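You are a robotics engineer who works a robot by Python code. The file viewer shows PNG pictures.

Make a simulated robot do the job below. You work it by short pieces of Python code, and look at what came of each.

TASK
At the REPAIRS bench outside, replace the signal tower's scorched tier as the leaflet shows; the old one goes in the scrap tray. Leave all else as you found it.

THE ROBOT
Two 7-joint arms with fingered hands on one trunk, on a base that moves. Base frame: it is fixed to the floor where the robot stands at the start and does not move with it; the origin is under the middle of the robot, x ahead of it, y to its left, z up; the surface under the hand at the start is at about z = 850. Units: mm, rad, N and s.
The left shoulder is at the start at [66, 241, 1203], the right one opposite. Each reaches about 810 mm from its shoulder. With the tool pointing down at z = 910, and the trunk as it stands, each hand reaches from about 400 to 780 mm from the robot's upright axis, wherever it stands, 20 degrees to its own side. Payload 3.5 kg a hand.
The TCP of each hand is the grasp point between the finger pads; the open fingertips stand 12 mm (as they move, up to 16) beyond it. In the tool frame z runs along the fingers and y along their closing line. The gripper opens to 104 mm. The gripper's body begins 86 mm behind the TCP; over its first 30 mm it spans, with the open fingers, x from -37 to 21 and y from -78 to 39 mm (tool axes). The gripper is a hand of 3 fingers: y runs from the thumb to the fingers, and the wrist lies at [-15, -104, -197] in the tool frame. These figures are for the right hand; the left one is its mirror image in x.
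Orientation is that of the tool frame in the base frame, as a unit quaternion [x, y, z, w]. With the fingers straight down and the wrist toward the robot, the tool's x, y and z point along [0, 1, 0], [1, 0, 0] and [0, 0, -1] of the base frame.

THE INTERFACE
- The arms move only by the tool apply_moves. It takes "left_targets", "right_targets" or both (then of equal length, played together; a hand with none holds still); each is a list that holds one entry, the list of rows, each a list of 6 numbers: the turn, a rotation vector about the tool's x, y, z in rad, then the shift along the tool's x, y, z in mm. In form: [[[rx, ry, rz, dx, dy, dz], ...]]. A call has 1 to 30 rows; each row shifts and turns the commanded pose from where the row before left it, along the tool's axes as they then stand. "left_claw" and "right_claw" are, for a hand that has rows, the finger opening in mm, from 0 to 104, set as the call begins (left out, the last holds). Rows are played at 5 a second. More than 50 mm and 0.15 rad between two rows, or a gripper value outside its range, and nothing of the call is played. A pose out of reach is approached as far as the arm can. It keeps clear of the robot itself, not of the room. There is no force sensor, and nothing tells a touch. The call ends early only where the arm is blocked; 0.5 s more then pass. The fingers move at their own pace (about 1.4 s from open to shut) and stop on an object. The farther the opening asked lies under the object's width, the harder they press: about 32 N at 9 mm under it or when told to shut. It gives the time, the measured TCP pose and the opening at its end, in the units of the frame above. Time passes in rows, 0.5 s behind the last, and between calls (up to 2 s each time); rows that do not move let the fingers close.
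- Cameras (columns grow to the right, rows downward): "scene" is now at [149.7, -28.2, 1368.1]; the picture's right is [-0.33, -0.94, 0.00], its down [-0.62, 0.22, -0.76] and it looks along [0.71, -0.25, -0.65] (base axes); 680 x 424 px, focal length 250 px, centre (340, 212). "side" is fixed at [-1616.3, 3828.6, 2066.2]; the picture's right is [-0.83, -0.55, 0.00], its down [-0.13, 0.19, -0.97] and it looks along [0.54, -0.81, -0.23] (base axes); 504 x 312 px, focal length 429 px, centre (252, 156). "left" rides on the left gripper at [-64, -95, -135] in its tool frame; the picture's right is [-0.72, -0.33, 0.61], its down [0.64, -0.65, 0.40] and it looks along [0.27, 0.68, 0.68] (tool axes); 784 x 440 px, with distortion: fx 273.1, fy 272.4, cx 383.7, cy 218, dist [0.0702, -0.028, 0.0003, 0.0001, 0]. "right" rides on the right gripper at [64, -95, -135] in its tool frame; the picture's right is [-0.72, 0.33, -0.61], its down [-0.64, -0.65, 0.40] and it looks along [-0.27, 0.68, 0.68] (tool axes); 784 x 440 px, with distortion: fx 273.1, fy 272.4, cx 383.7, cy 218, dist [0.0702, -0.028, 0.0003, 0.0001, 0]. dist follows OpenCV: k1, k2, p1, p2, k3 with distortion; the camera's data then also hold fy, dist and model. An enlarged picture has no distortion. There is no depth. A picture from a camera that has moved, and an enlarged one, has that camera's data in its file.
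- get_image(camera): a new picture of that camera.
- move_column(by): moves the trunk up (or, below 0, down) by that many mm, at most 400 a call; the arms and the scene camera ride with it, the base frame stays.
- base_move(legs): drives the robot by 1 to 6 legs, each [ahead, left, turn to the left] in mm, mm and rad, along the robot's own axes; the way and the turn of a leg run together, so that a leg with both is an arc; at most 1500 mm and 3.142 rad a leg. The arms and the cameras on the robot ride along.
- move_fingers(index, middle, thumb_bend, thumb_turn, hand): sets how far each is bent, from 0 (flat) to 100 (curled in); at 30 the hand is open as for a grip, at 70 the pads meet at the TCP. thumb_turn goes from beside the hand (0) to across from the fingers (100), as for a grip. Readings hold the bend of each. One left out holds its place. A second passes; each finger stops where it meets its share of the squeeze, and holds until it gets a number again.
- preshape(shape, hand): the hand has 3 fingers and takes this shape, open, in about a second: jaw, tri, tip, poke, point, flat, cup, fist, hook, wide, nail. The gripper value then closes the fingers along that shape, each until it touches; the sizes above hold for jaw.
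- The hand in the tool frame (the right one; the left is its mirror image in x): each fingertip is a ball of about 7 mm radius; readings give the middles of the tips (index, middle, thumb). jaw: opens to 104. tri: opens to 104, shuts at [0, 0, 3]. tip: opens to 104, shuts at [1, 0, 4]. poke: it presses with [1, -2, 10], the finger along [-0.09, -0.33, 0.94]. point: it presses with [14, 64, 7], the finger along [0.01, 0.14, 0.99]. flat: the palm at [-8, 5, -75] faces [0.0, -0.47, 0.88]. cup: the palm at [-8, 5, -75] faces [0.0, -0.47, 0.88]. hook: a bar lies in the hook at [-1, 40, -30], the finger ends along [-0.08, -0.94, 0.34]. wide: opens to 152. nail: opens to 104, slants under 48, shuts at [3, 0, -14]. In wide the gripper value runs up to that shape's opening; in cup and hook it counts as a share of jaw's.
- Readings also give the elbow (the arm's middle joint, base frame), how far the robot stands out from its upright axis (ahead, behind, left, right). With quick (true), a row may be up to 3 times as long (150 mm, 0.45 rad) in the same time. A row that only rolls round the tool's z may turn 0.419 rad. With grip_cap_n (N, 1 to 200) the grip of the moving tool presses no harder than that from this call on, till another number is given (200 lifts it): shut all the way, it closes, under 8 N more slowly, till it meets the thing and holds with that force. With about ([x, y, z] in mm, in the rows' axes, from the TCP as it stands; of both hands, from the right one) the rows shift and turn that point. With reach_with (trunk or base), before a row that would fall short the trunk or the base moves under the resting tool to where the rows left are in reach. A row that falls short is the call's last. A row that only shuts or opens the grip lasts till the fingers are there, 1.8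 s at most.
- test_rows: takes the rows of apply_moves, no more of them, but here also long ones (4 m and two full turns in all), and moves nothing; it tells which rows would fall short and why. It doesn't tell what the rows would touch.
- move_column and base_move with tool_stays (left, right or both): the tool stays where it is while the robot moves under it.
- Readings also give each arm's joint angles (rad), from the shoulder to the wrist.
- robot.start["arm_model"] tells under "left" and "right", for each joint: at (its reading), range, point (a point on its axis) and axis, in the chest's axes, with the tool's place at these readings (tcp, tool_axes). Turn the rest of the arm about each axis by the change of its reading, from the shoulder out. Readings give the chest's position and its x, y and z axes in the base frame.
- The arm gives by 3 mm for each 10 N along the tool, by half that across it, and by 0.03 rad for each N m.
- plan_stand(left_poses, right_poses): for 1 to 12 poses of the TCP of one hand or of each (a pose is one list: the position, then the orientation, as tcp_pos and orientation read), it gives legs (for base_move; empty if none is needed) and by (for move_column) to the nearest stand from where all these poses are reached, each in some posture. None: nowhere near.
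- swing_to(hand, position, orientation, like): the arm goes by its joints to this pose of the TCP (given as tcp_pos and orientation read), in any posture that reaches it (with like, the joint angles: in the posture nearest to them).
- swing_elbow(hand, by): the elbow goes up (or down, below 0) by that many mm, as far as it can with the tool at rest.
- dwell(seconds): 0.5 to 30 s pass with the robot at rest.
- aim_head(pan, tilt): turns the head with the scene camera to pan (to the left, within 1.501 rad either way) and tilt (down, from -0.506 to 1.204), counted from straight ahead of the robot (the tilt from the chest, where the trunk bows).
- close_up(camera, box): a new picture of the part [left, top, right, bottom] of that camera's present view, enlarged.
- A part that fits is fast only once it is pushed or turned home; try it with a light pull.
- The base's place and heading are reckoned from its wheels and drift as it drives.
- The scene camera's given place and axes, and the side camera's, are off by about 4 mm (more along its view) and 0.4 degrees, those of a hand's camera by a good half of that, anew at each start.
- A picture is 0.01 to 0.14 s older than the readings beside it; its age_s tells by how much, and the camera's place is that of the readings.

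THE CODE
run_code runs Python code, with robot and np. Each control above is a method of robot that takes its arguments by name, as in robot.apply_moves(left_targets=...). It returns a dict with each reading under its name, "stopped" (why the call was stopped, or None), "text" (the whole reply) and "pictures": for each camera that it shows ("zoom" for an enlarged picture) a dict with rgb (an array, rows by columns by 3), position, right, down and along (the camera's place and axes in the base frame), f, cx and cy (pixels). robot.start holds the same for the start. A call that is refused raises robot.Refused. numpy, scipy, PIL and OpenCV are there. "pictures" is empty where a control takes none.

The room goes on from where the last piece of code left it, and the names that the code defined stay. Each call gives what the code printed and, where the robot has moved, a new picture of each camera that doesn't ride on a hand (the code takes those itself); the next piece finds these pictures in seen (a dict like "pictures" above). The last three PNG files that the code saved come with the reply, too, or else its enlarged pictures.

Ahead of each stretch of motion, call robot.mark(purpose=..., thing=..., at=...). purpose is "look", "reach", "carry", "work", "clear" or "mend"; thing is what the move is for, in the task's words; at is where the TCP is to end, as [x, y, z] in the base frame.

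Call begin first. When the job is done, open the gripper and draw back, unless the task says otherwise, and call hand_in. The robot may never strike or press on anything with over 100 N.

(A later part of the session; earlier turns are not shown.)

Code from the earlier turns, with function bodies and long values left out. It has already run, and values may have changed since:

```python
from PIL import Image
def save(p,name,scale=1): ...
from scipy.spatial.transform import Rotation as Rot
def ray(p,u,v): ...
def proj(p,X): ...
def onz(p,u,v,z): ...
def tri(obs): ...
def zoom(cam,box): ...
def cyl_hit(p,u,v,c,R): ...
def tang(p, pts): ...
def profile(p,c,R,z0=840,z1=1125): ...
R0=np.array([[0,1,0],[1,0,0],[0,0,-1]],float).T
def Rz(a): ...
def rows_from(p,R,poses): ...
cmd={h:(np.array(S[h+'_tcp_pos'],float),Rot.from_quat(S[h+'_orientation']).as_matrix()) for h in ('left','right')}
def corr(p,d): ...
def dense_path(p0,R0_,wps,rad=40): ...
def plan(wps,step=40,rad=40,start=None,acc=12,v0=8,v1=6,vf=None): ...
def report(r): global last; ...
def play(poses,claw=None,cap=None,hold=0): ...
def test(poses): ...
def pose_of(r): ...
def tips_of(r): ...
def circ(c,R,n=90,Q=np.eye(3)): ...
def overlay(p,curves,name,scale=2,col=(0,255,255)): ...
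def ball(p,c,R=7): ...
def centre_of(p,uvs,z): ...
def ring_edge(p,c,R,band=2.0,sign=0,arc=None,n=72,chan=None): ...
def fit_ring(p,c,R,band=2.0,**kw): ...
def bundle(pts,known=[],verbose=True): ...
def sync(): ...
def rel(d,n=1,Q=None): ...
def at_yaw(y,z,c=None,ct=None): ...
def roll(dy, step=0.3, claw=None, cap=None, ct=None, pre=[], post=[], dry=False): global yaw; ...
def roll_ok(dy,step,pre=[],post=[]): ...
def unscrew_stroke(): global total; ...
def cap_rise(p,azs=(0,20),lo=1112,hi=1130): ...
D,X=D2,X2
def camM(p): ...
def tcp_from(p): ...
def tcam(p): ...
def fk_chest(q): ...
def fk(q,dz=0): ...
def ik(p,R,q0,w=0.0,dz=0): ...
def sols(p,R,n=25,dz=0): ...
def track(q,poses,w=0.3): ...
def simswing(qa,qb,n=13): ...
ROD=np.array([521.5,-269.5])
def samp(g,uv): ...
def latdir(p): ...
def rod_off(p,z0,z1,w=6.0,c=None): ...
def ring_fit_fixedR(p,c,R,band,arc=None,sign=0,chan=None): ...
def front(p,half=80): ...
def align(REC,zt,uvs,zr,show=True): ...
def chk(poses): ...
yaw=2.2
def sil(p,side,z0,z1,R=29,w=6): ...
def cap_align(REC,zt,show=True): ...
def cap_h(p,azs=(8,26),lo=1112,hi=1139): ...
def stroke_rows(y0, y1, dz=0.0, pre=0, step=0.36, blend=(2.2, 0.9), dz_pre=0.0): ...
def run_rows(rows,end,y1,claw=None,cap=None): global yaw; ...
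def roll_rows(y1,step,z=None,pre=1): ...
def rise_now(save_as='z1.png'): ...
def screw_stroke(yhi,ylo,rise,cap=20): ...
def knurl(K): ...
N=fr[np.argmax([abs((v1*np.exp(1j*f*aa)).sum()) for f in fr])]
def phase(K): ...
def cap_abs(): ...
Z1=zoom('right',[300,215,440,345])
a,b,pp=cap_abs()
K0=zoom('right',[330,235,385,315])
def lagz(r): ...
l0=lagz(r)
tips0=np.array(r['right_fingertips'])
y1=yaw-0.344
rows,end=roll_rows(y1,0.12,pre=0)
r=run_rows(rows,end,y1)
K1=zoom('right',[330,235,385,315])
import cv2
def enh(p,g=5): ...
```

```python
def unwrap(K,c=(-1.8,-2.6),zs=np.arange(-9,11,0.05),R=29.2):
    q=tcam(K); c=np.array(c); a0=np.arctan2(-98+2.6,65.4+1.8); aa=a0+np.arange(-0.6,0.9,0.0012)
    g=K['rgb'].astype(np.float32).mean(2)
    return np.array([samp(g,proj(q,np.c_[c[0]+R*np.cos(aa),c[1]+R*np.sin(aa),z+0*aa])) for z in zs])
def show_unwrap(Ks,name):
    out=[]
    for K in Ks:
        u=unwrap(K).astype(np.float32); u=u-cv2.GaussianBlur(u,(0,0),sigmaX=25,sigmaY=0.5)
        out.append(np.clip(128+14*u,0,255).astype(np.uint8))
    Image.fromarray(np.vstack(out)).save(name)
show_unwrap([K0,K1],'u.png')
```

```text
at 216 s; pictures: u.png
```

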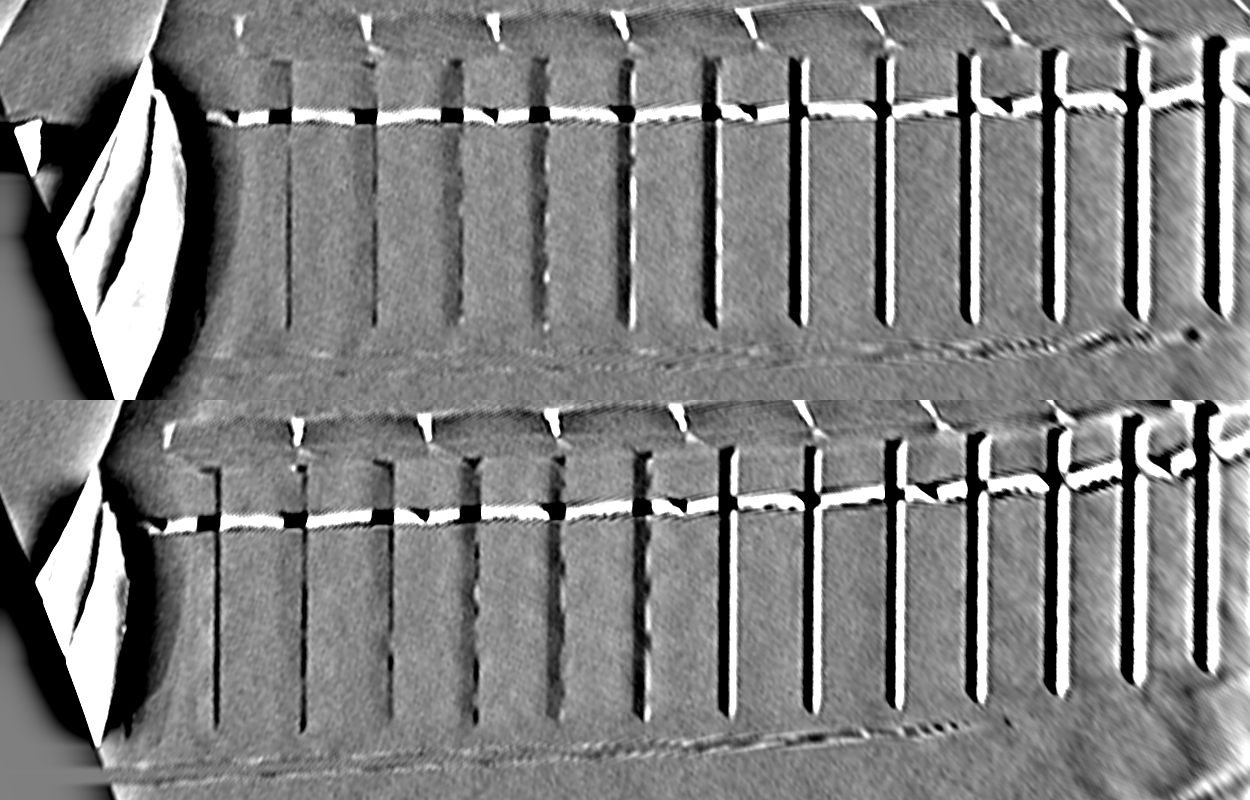

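```python
y1=yaw-0.157
rows,end=roll_rows(y1,0.08,pre=0)
r=run_rows(rows,end,y1)
K2=zoom('right',[330,235,385,315]); save(K2,'k1.png',1)
print('lag',lagz(r),'tips',np.array(r['right_fingertips'])-tips0)
show_unwrap([K0,K1,K2],'u.png')
```

```text
t 216.8 stop None tcp [ 523.9 -269.4 1109.5] err [-0.375 -0.522 -0.5  ] roterr(base) [-0.002 -0.005  0.012] w 43.9
  tips [[6.7, 29.2, 4.6], [-10.9, 32.0, 4.0], [-1.3, -32.8, 3.1]] bend [52.0, 52.0, 57.0, 100.0] q [2.431, 0.693, -2.175, 1.883, 1.431, -1.496, 1.85] elbow [259.9, -416.0, 1354.6] base [-3.7, 2.0, -0.002] chest [46.5, -0.4, 1204.8]
lag 0.011635215460091877 tips [[ 0.4 -2.5  0.2]
 [ 0.   0.   0. ]
 [-0.7  0.6  0.1]]
at 217 s; pictures: scene, side, k1.png, u.png
```

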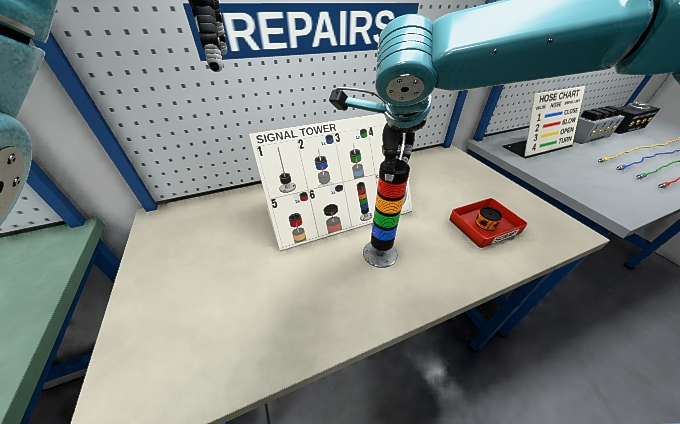

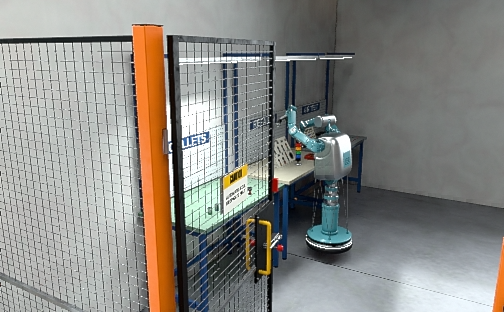

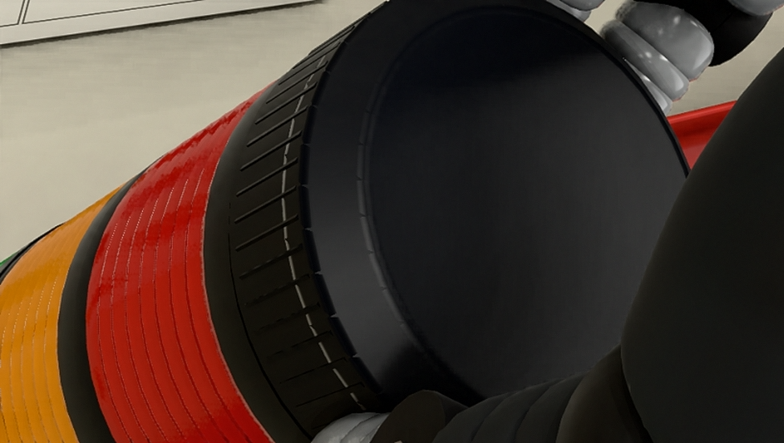

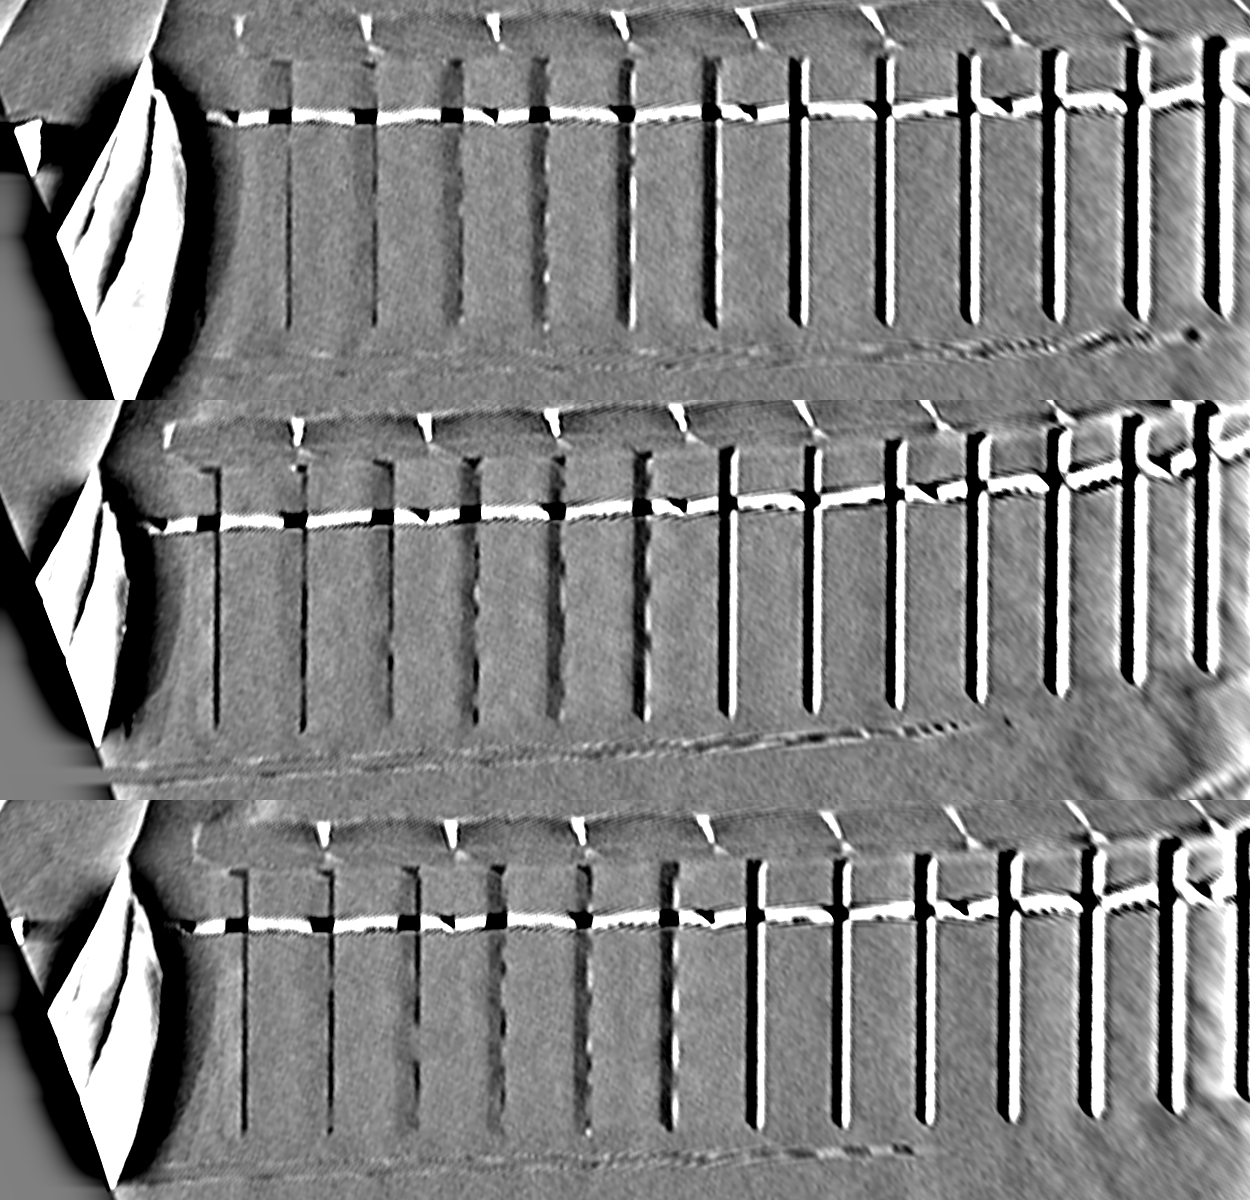

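```python
B=zoom('scene',[355,235,405,275]); 
p0=robot.start['pictures']['scene']
print({k:(v.shape if hasattr(v,'shape') and v.ndim>1 else v) for k,v in p0.items()})
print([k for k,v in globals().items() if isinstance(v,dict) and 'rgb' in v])
def topview(p,cx,cy,z,half=70,res=0.2):
    xs=cx+np.arange(half,-half,-res); ys=cy+np.arange(half,-half,-res)
    X,Y=np.meshgrid(xs,ys,indexing='ij'); uv=proj(p,np.c_[X.ravel(),Y.ravel(),np.full(X.size,z)])
    return cv2.remap(p['rgb'],uv[:,0].reshape(X.shape).astype(np.float32),uv[:,1].reshape(X.shape).astype(np.float32),cv2.INTER_CUBIC)
a=topview(corr(B,D['s']),*ROD,855); b=topview(corr(p0,D['s']),*ROD,855)
Image.fromarray(np.hstack([b,a])).save('foot.png')
```

```text
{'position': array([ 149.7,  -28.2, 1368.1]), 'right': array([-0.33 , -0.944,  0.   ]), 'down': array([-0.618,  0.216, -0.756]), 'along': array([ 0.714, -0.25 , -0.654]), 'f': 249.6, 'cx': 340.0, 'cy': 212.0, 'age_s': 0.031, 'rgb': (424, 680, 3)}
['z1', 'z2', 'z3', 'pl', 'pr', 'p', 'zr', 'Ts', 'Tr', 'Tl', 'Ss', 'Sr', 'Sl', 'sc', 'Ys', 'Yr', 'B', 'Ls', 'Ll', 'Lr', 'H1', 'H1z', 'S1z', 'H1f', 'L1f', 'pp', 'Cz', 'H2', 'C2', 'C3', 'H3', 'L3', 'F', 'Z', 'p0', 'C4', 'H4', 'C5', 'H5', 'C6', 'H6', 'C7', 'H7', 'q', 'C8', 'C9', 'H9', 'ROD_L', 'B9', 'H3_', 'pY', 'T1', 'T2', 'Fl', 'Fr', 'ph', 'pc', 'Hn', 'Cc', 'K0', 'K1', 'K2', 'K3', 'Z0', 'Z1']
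at 217 s; pictures: foot.png
```

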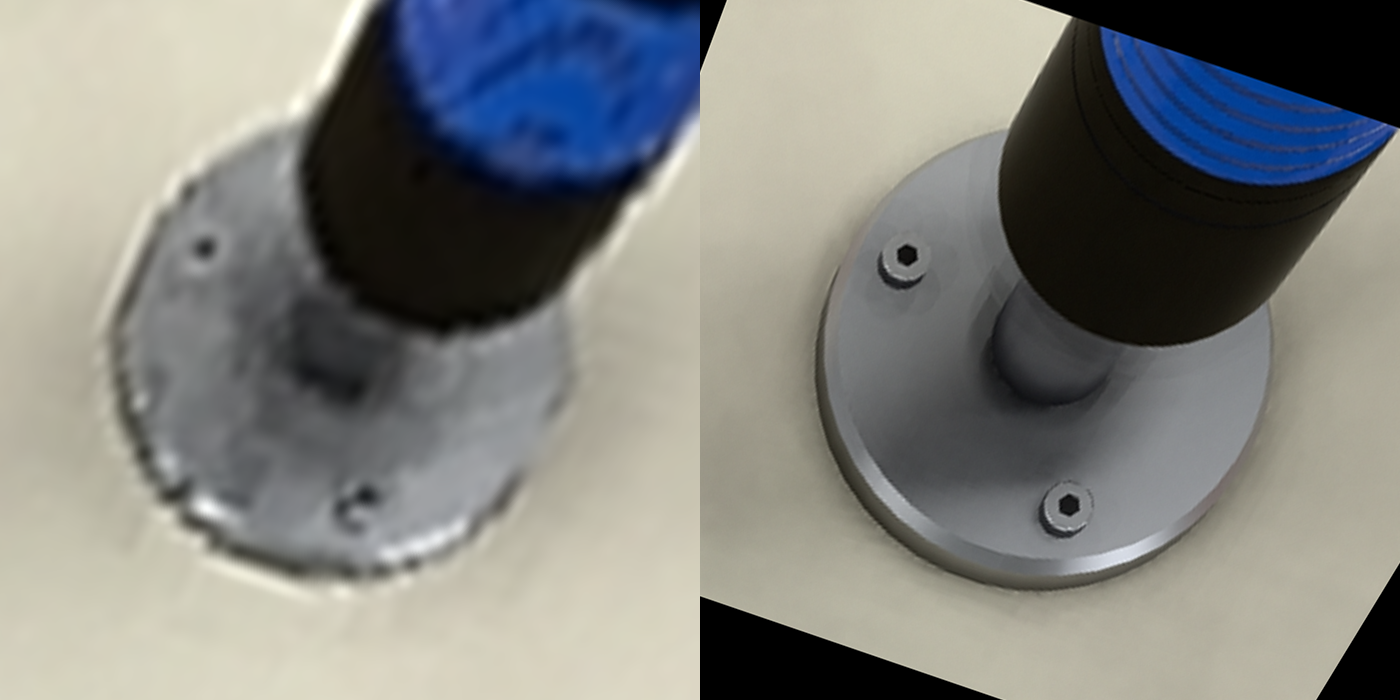

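```python
y1=yaw-0.471
rows,end=roll_rows(y1,0.16,pre=0)
r=run_rows(rows,end,y1)
K3=zoom('right',[330,235,385,315]); save(K3,'k1.png',1)
print('lag',lagz(r),'tips',np.array(r['right_fingertips'])-tips0)
show_unwrap([K2,K3],'u.png'); print(rise_now('z1.png'))
```

```text
t 218.0 stop None tcp [ 524.1 -269.6 1109.8] err [-0.091 -0.13  -0.2  ] roterr(base) [-0.004 -0.003  0.021] w 42.8
  tips [[6.7, 29.2, 4.6], [-10.9, 32.0, 4.0], [-1.6, -33.1, 2.9]] bend [52.0, 52.0, 58.0, 100.0] q [2.379, 0.532, -2.185, 1.691, 1.597, -1.693, 2.19] elbow [289.6, -372.9, 1360.1] base [-3.7, 2.0, -0.002] chest [46.7, -1.7, 1205.8]
lag 0.020647622097170505 tips [[ 0.4 -2.5  0.2]
 [ 0.   0.   0. ]
 [-1.   0.3 -0.1]]
(np.float64(-0.17000000000007276), np.float64(0.16999999999999815))
at 218 s; pictures: scene, side, k1.png, u.png, z1.png
```

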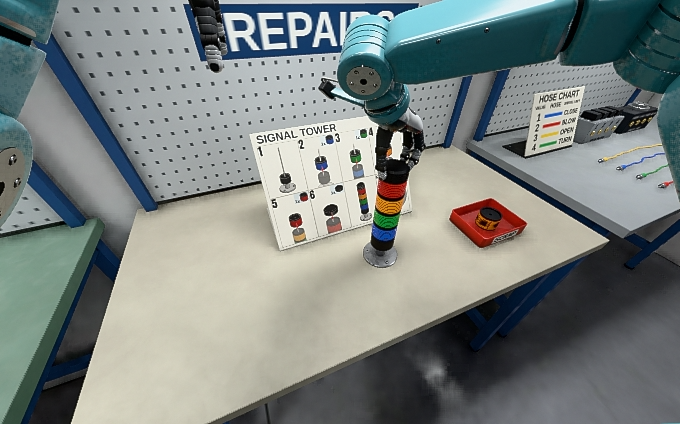

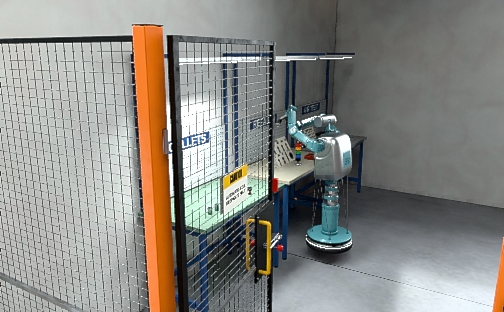

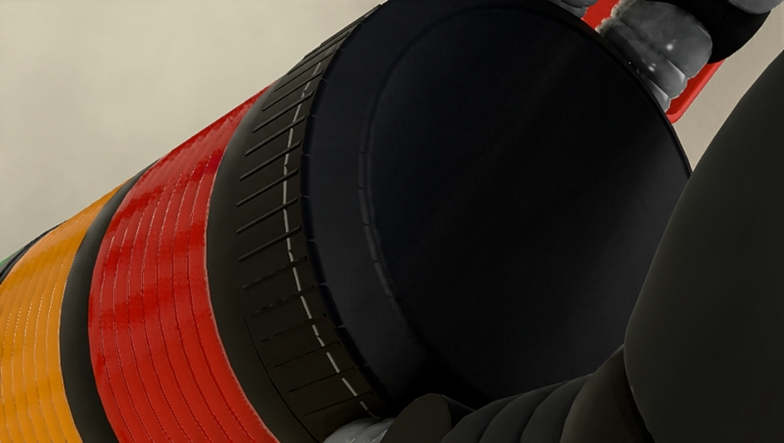

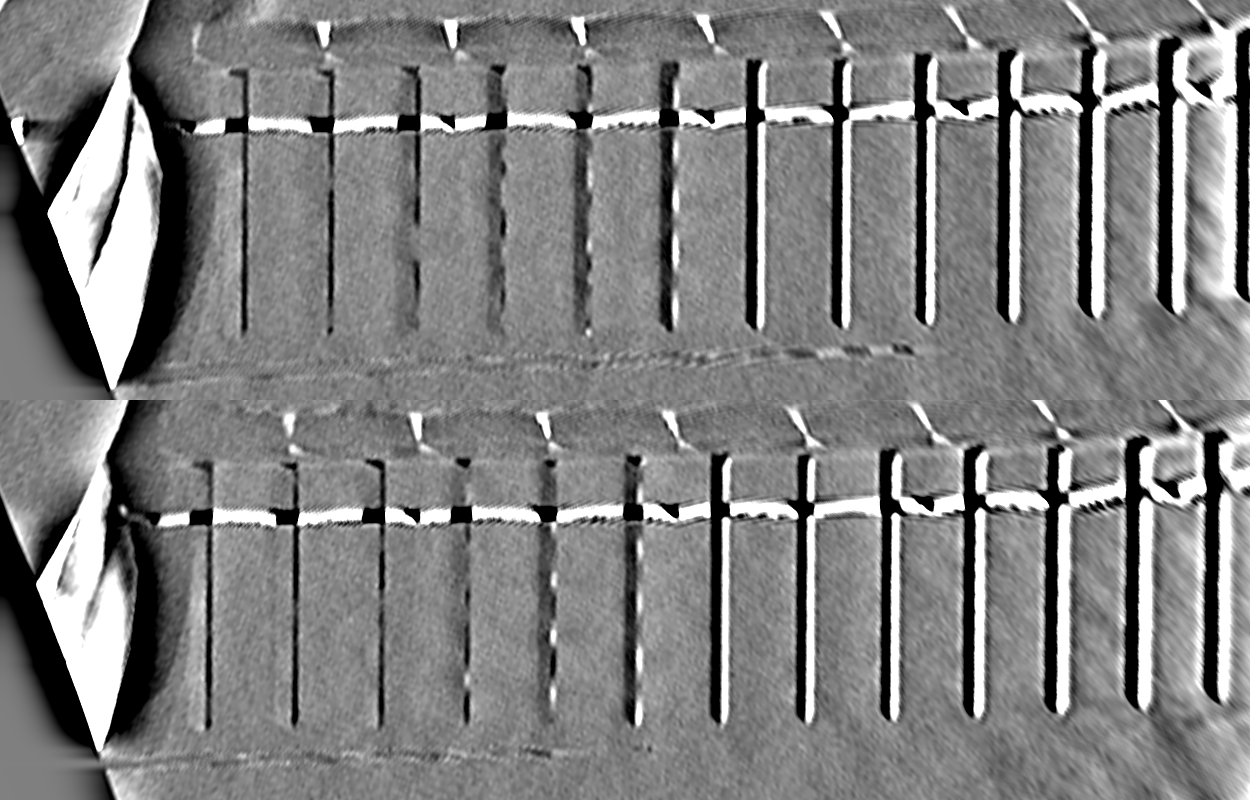

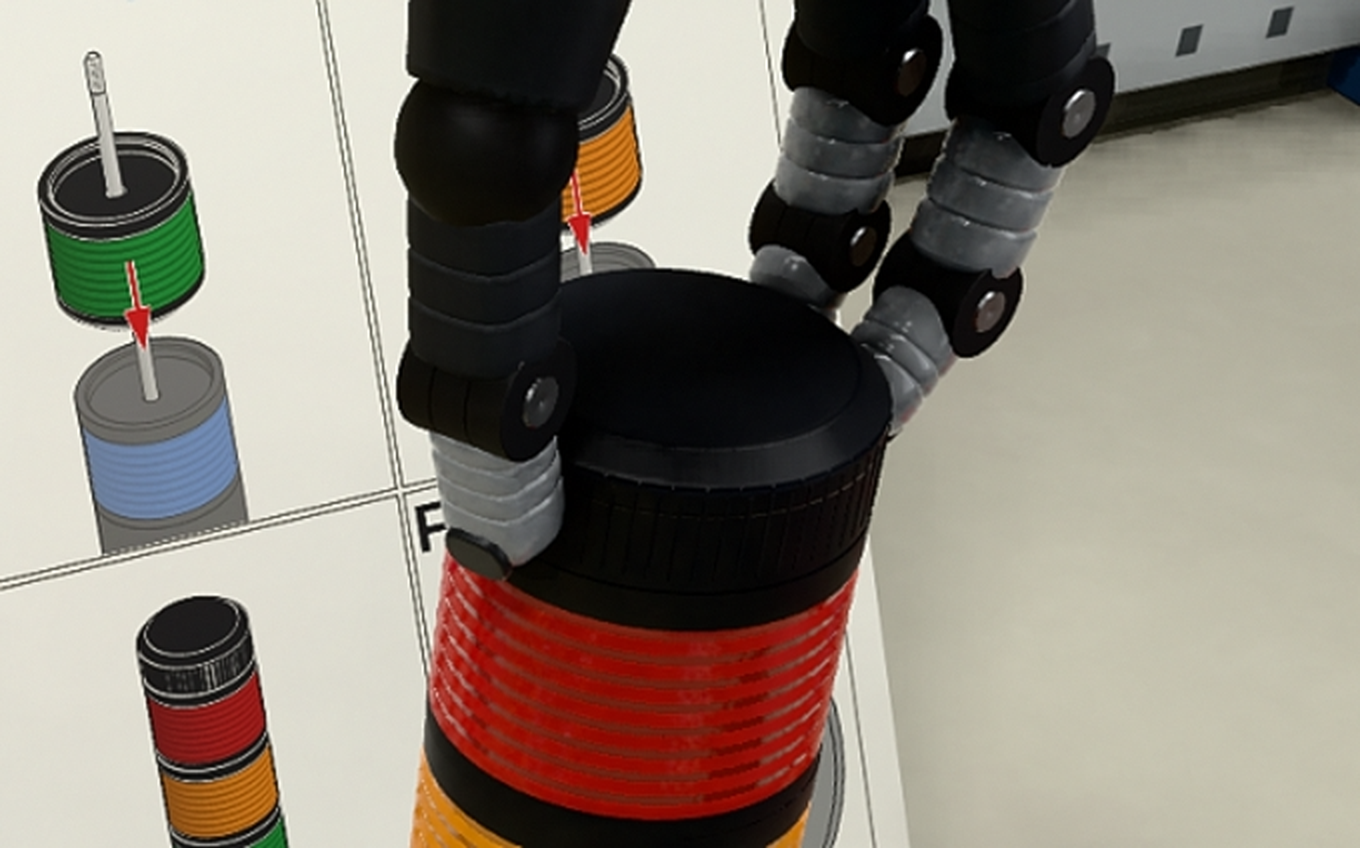

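```python
y1=yaw-0.157
rows,end=roll_rows(y1,0.06,pre=0)
r=run_rows(rows,end,y1)
K4=zoom('right',[330,235,385,315]); save(K4,'k1.png',1)
print('lag',lagz(r),'tips',np.array(r['right_fingertips'])-tips0)
show_unwrap([K3,K4],'u.png'); print(rise_now('z1.png'))
```

```text
t 219.6 stop None tcp [ 524.  -269.9 1110. ] err [-0.103 -0.249  0.   ] roterr(base) [-0.004 -0.     0.029] w 43.4
  tips [[6.3, 31.4, 4.2], [-13.0, 30.3, 4.2], [-1.2, -32.8, 3.1]] bend [52.0, 52.0, 58.0, 100.0] q [2.353, 0.49, -2.182, 1.611, 1.656, -1.756, 2.285] elbow [296.6, -361.5, 1358.2] base [-3.7, 2.0, -0.002] chest [46.6, -1.8, 1205.8]
lag 0.02847379828036033 tips [[ 0.  -0.3 -0.2]
 [-2.1 -1.7  0.2]
 [-0.6  0.6  0.1]]
(np.float64(-0.14999999999986358), np.float64(0.16999999999999815))
at 220 s; pictures: scene, side, k1.png, u.png, z1.png
```

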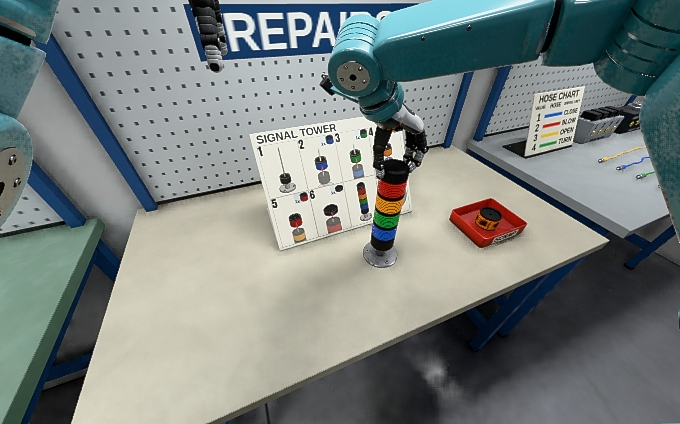

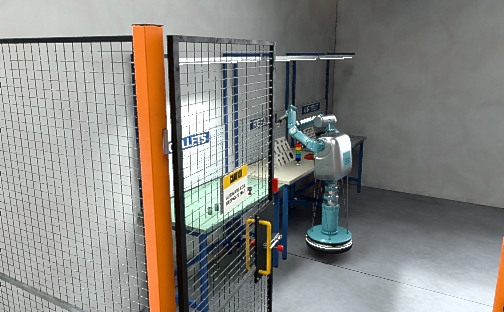

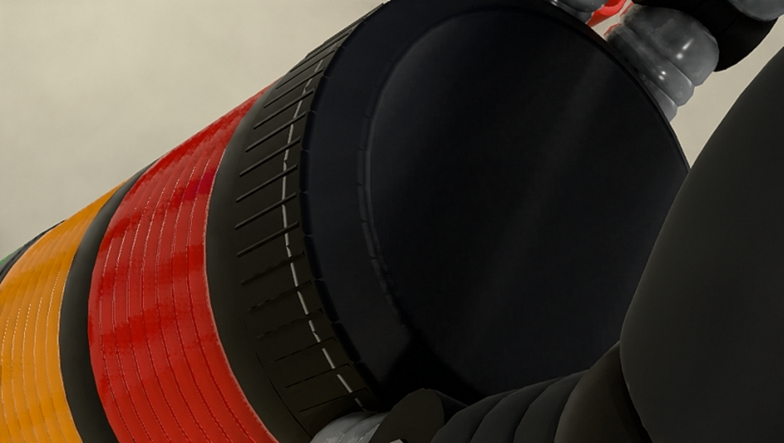

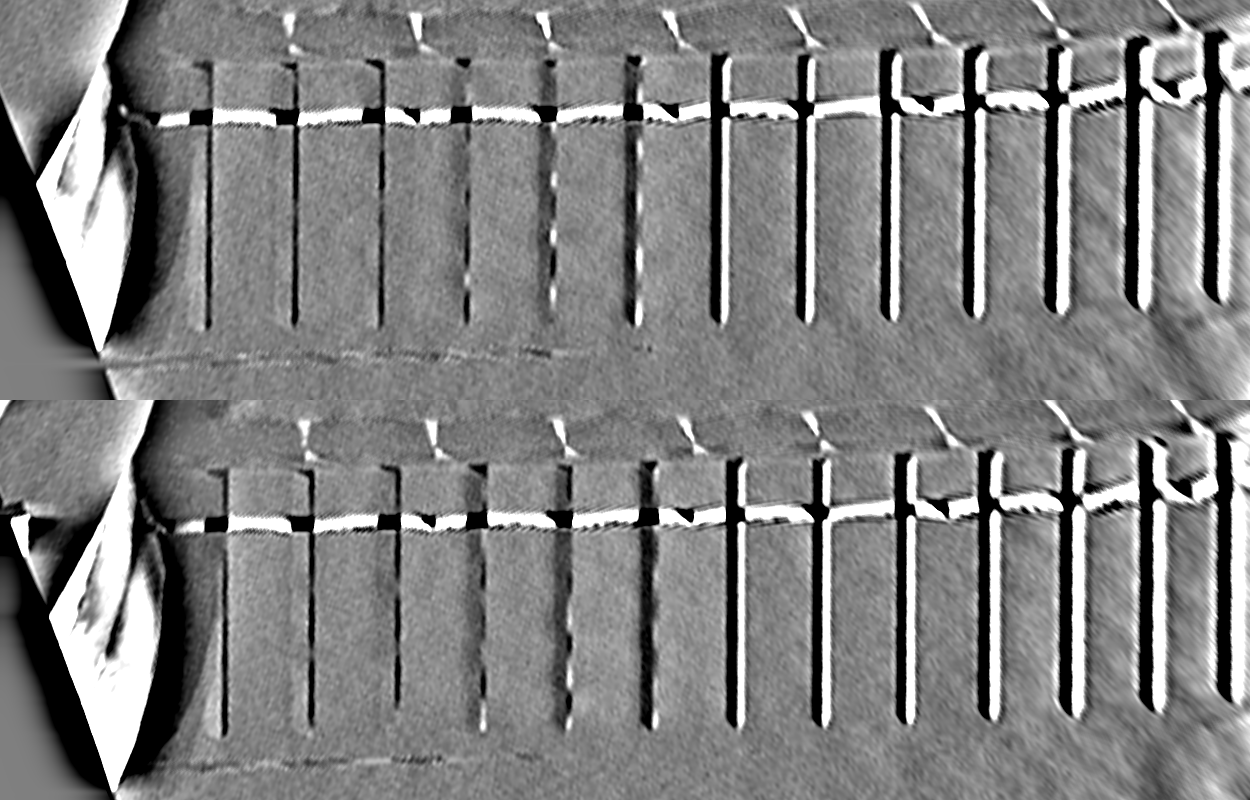

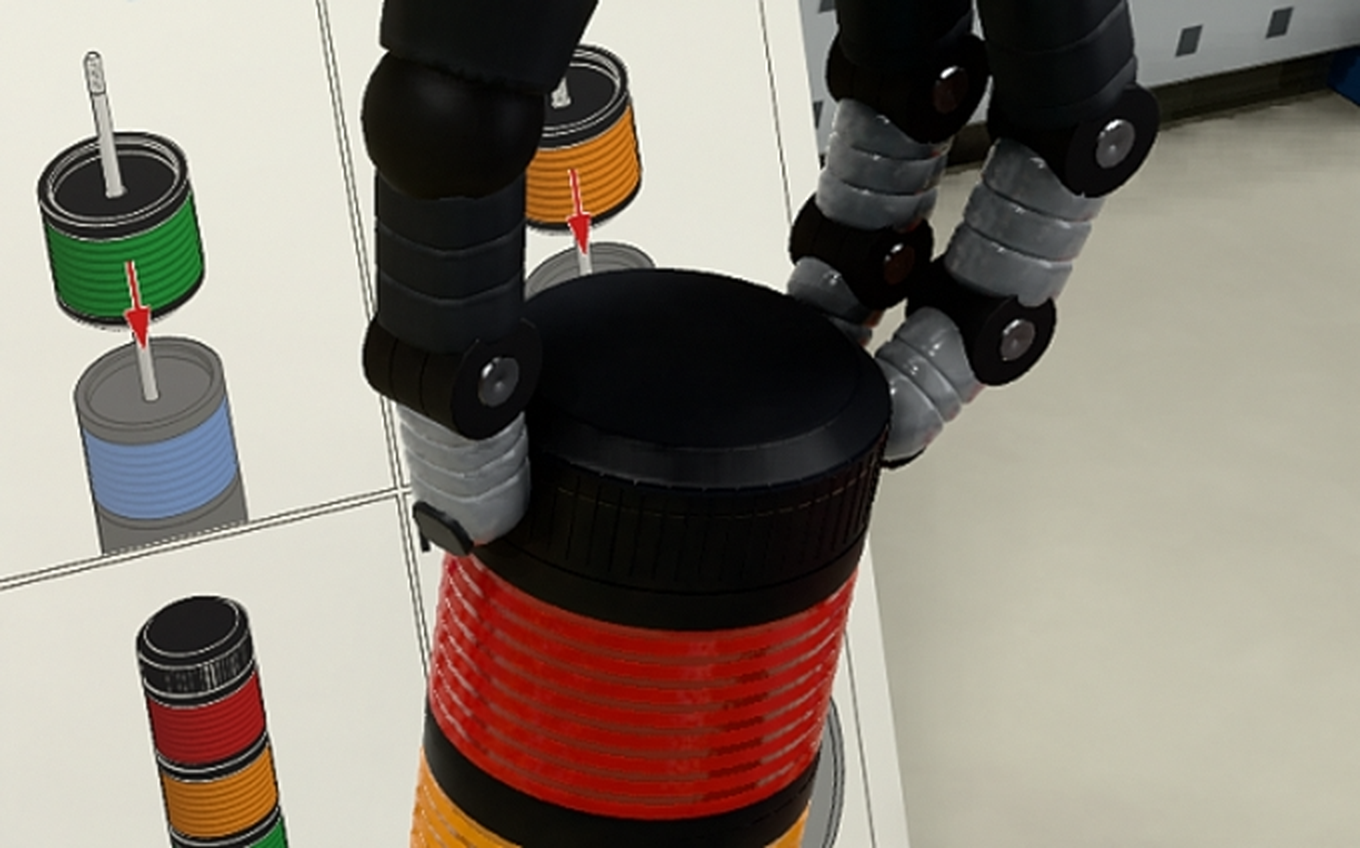

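```python
robot.mark(purpose='work',thing='cap (light pull to check that it holds)',at=[524,-269.7,1114])
p,Q=cmd['right']; Q2=Rz(0.022)@Q
r=play([(p+[0,0,2],Rz(0.014)@Q),(p+[0,0,4],Q2)]); yaw+=0.022
print('lag',lagz(r)); print(rise_now('z1.png'))
```

```text
t 220.3 stop None tcp [ 524.  -269.9 1110. ] err [-0.103 -0.249 -4.   ] roterr(base) [-0.001  0.008  0.02 ] w 43.1
  tips [[6.8, 30.1, 3.6], [-13.0, 30.3, 4.2], [0.2, -33.3, 3.2]] bend [52.0, 52.0, 58.0, 100.0] q [2.356, 0.494, -2.18, 1.614, 1.655, -1.756, 2.267] elbow [291.4, -364.9, 1358.8] base [-3.7, 2.0, -0.002] chest [47.2, -2.0, 1205.6]
lag 0.02041978857378014
(np.float64(-0.22000000000002728), np.float64(0.17999999999999972))
at 220 s; pictures: scene, side, z1.png
```

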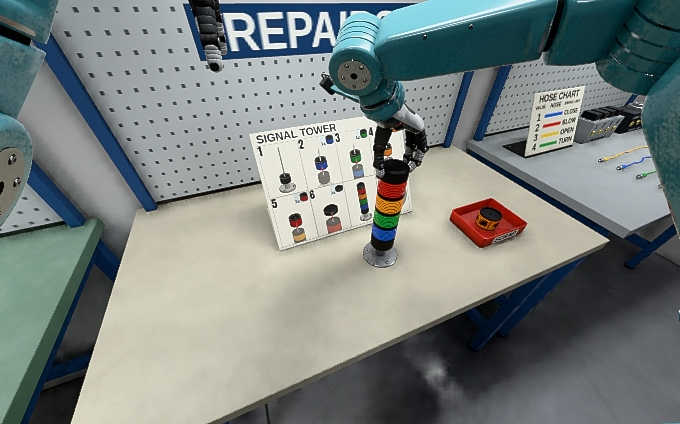

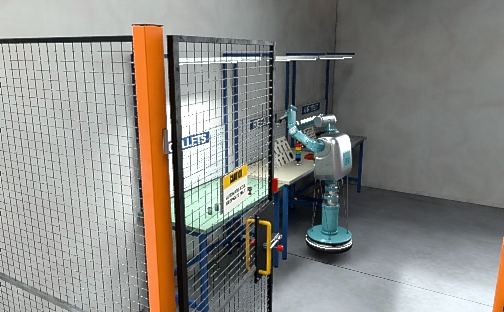

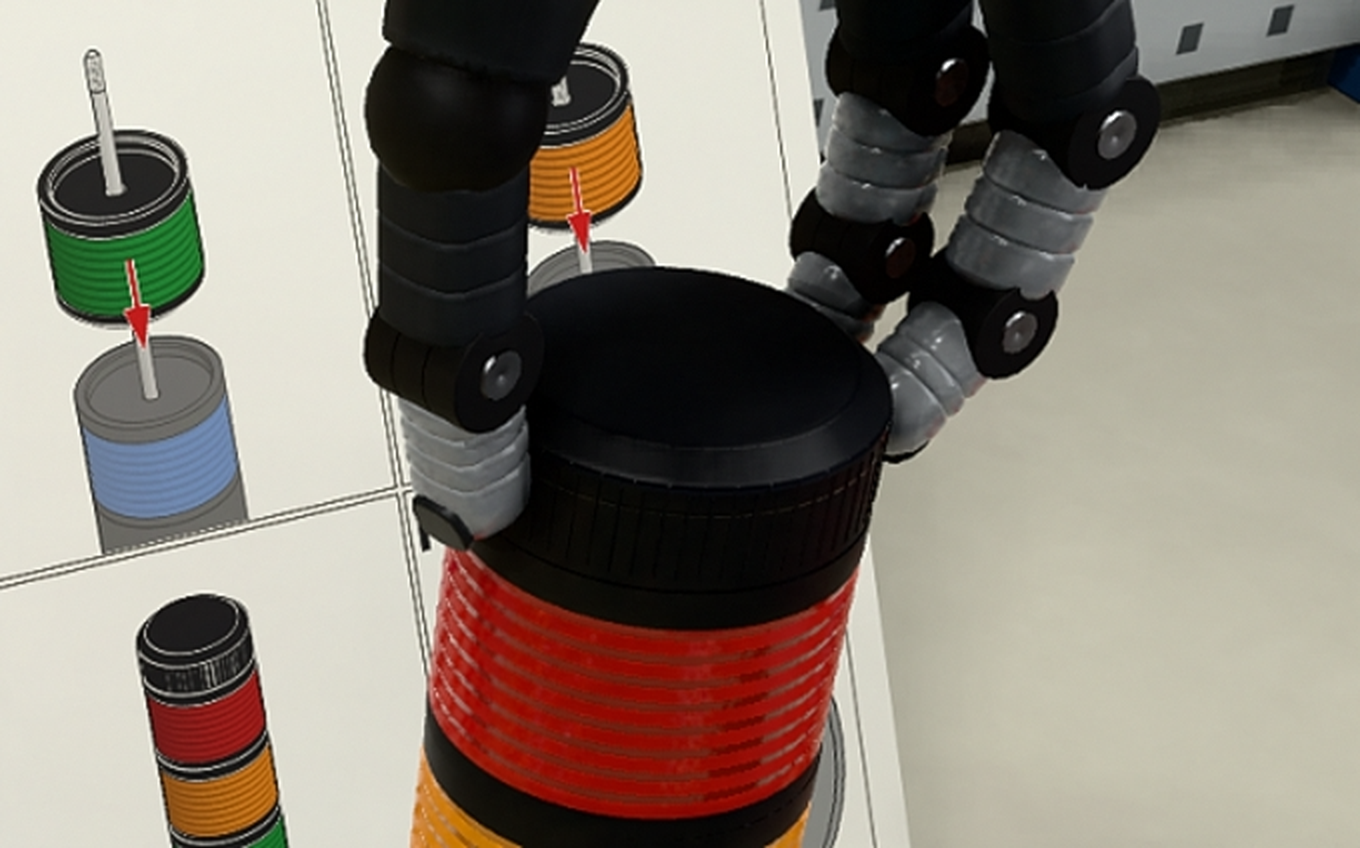

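```python
p,Q=cmd['right']
goal=np.array([440,-410,1215.])
ps=plan([(p+[0,0,70],Q,30),(goal,Rz(-0.75)@R0)],step=35)
print(len(ps)); print(test(ps))
rows=[[0.0]*6]*3+rows_from(*cmd['right'],ps)
t=robot.test_rows(right_targets=[rows])['text']; print(t)
if t.startswith('every'):
    robot.mark(purpose='clear',thing='signal tower (let go of the cap and draw back)',at=list(map(float,goal)))
    r=robot.apply_moves(right_targets=[rows],right_claw=104); cmd['right']=(ps[-1][0].copy(),ps[-1][1].copy()); yaw=-0.75; report(r)
    F1=zoom('scene',[345,150,435,275]); save(F1,'f1.png',2)
    F2=zoom('scene',[435,185,540,255]); save(F2,'f2.png',1)
    F3=robot.get_image(camera='right')['pictures']['right']; save(F3,'f3.png',1.5)
```

```text
11
11 rows: every row is in reach
True
every row is in reach
right fingertips at the last pose, as now bent (base frame): [[466.0, -426.0, 1211.0], [454.0, -439.0, 1211.0], [415.0, -387.0, 1212.0]]
t 225.7 stop None tcp [ 439.9 -409.5 1216.2] err [-0.1  0.5  1.2] roterr(base) [-0.005 -0.004  0.002] w 103.1
  tips [[5.8, 57.6, 3.1], [-10.9, 59.1, 4.5], [-0.5, -60.1, 0.6]] bend [31.0, 30.0, 30.0, 97.0] q [2.723, 1.194, -2.053, 1.965, 1.419, -1.785, 1.333] elbow [147.0, -511.4, 1315.3] base [-3.7, 2.0, -0.002] chest [45.7, 0.1, 1207.5]
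at 226 s; pictures: scene, side, f1.png, f2.png, f3.png
```

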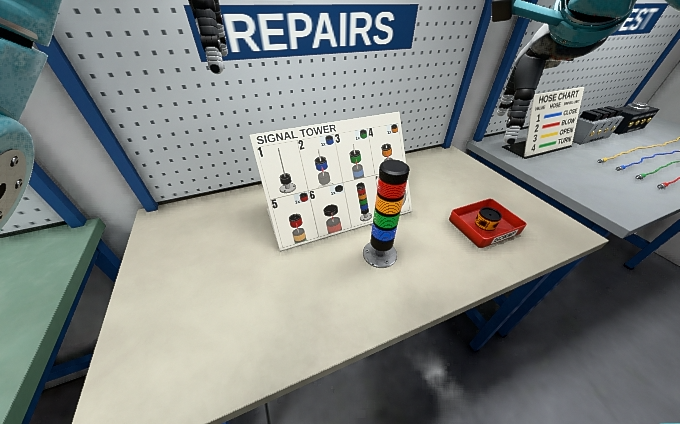

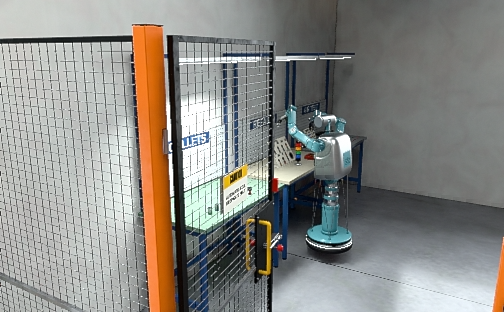

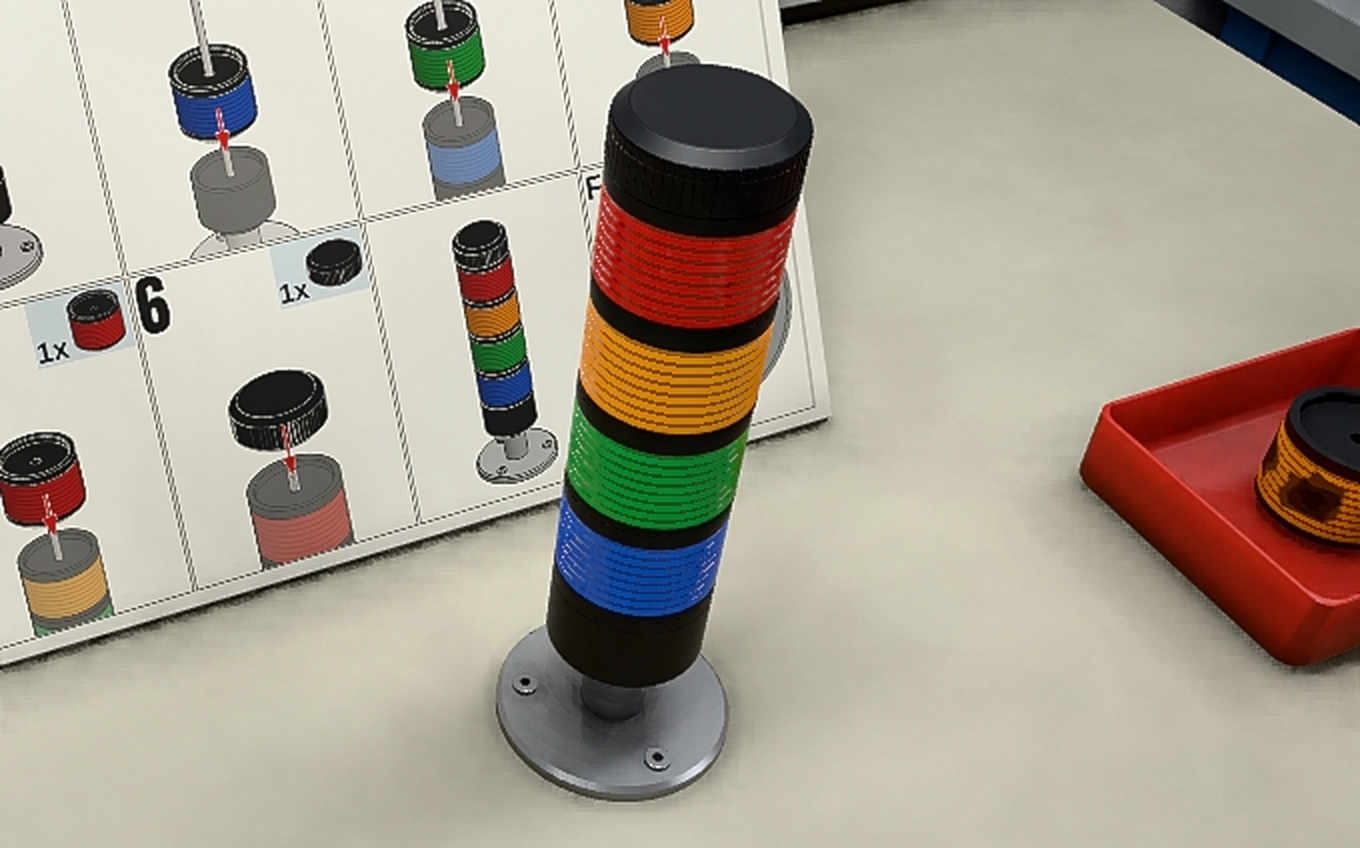

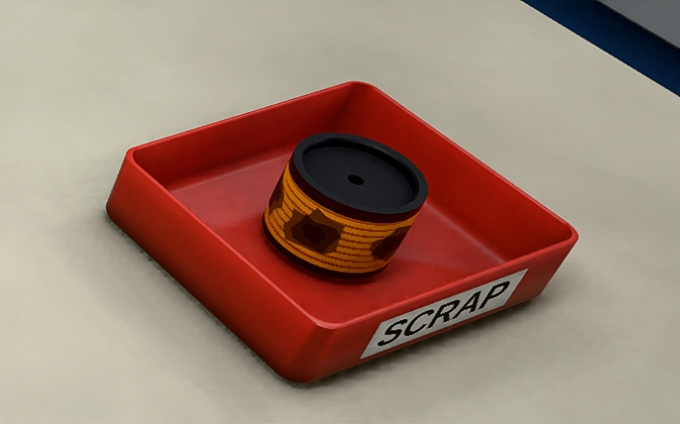

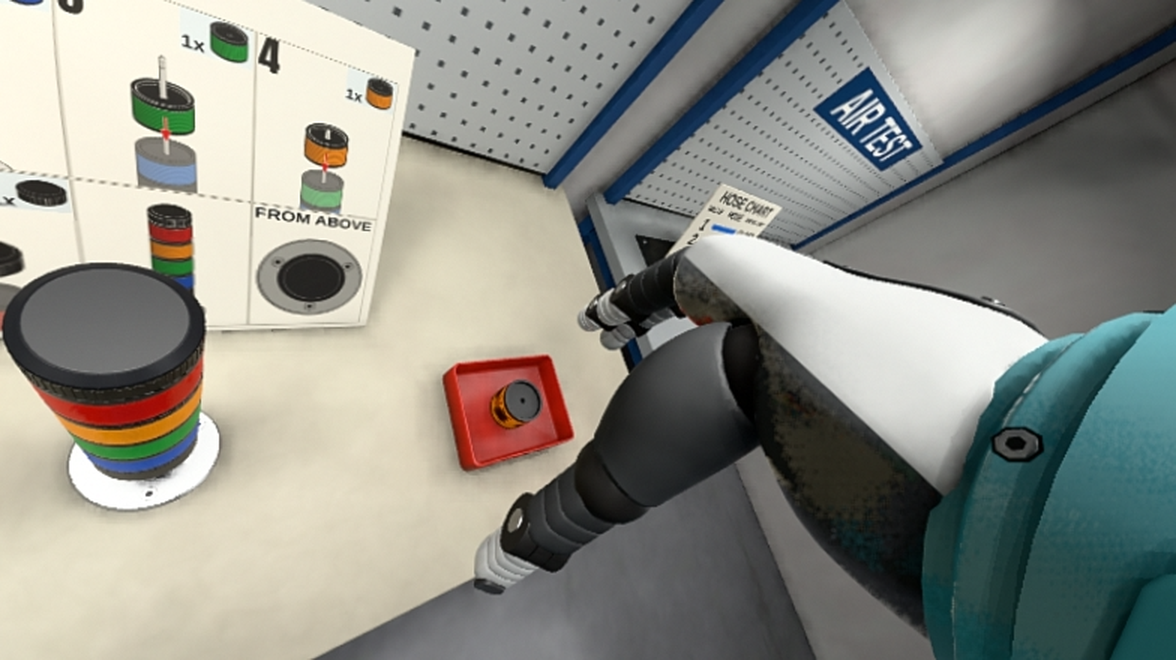

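```python
print('cap rise vs original',rise_now('z1.png'))
pn=robot.get_image(camera='scene')['pictures']['scene']
Image.fromarray(np.vstack([robot.start['pictures']['scene']['rgb'],pn['rgb']])).resize((1088,1357),Image.LANCZOS).save('cmp.png')
```

```text
cap rise vs original (np.float64(-0.09999999999990905), np.float64(0.16000000000000014))
at 226 s; pictures: z1.png, cmp.png
```

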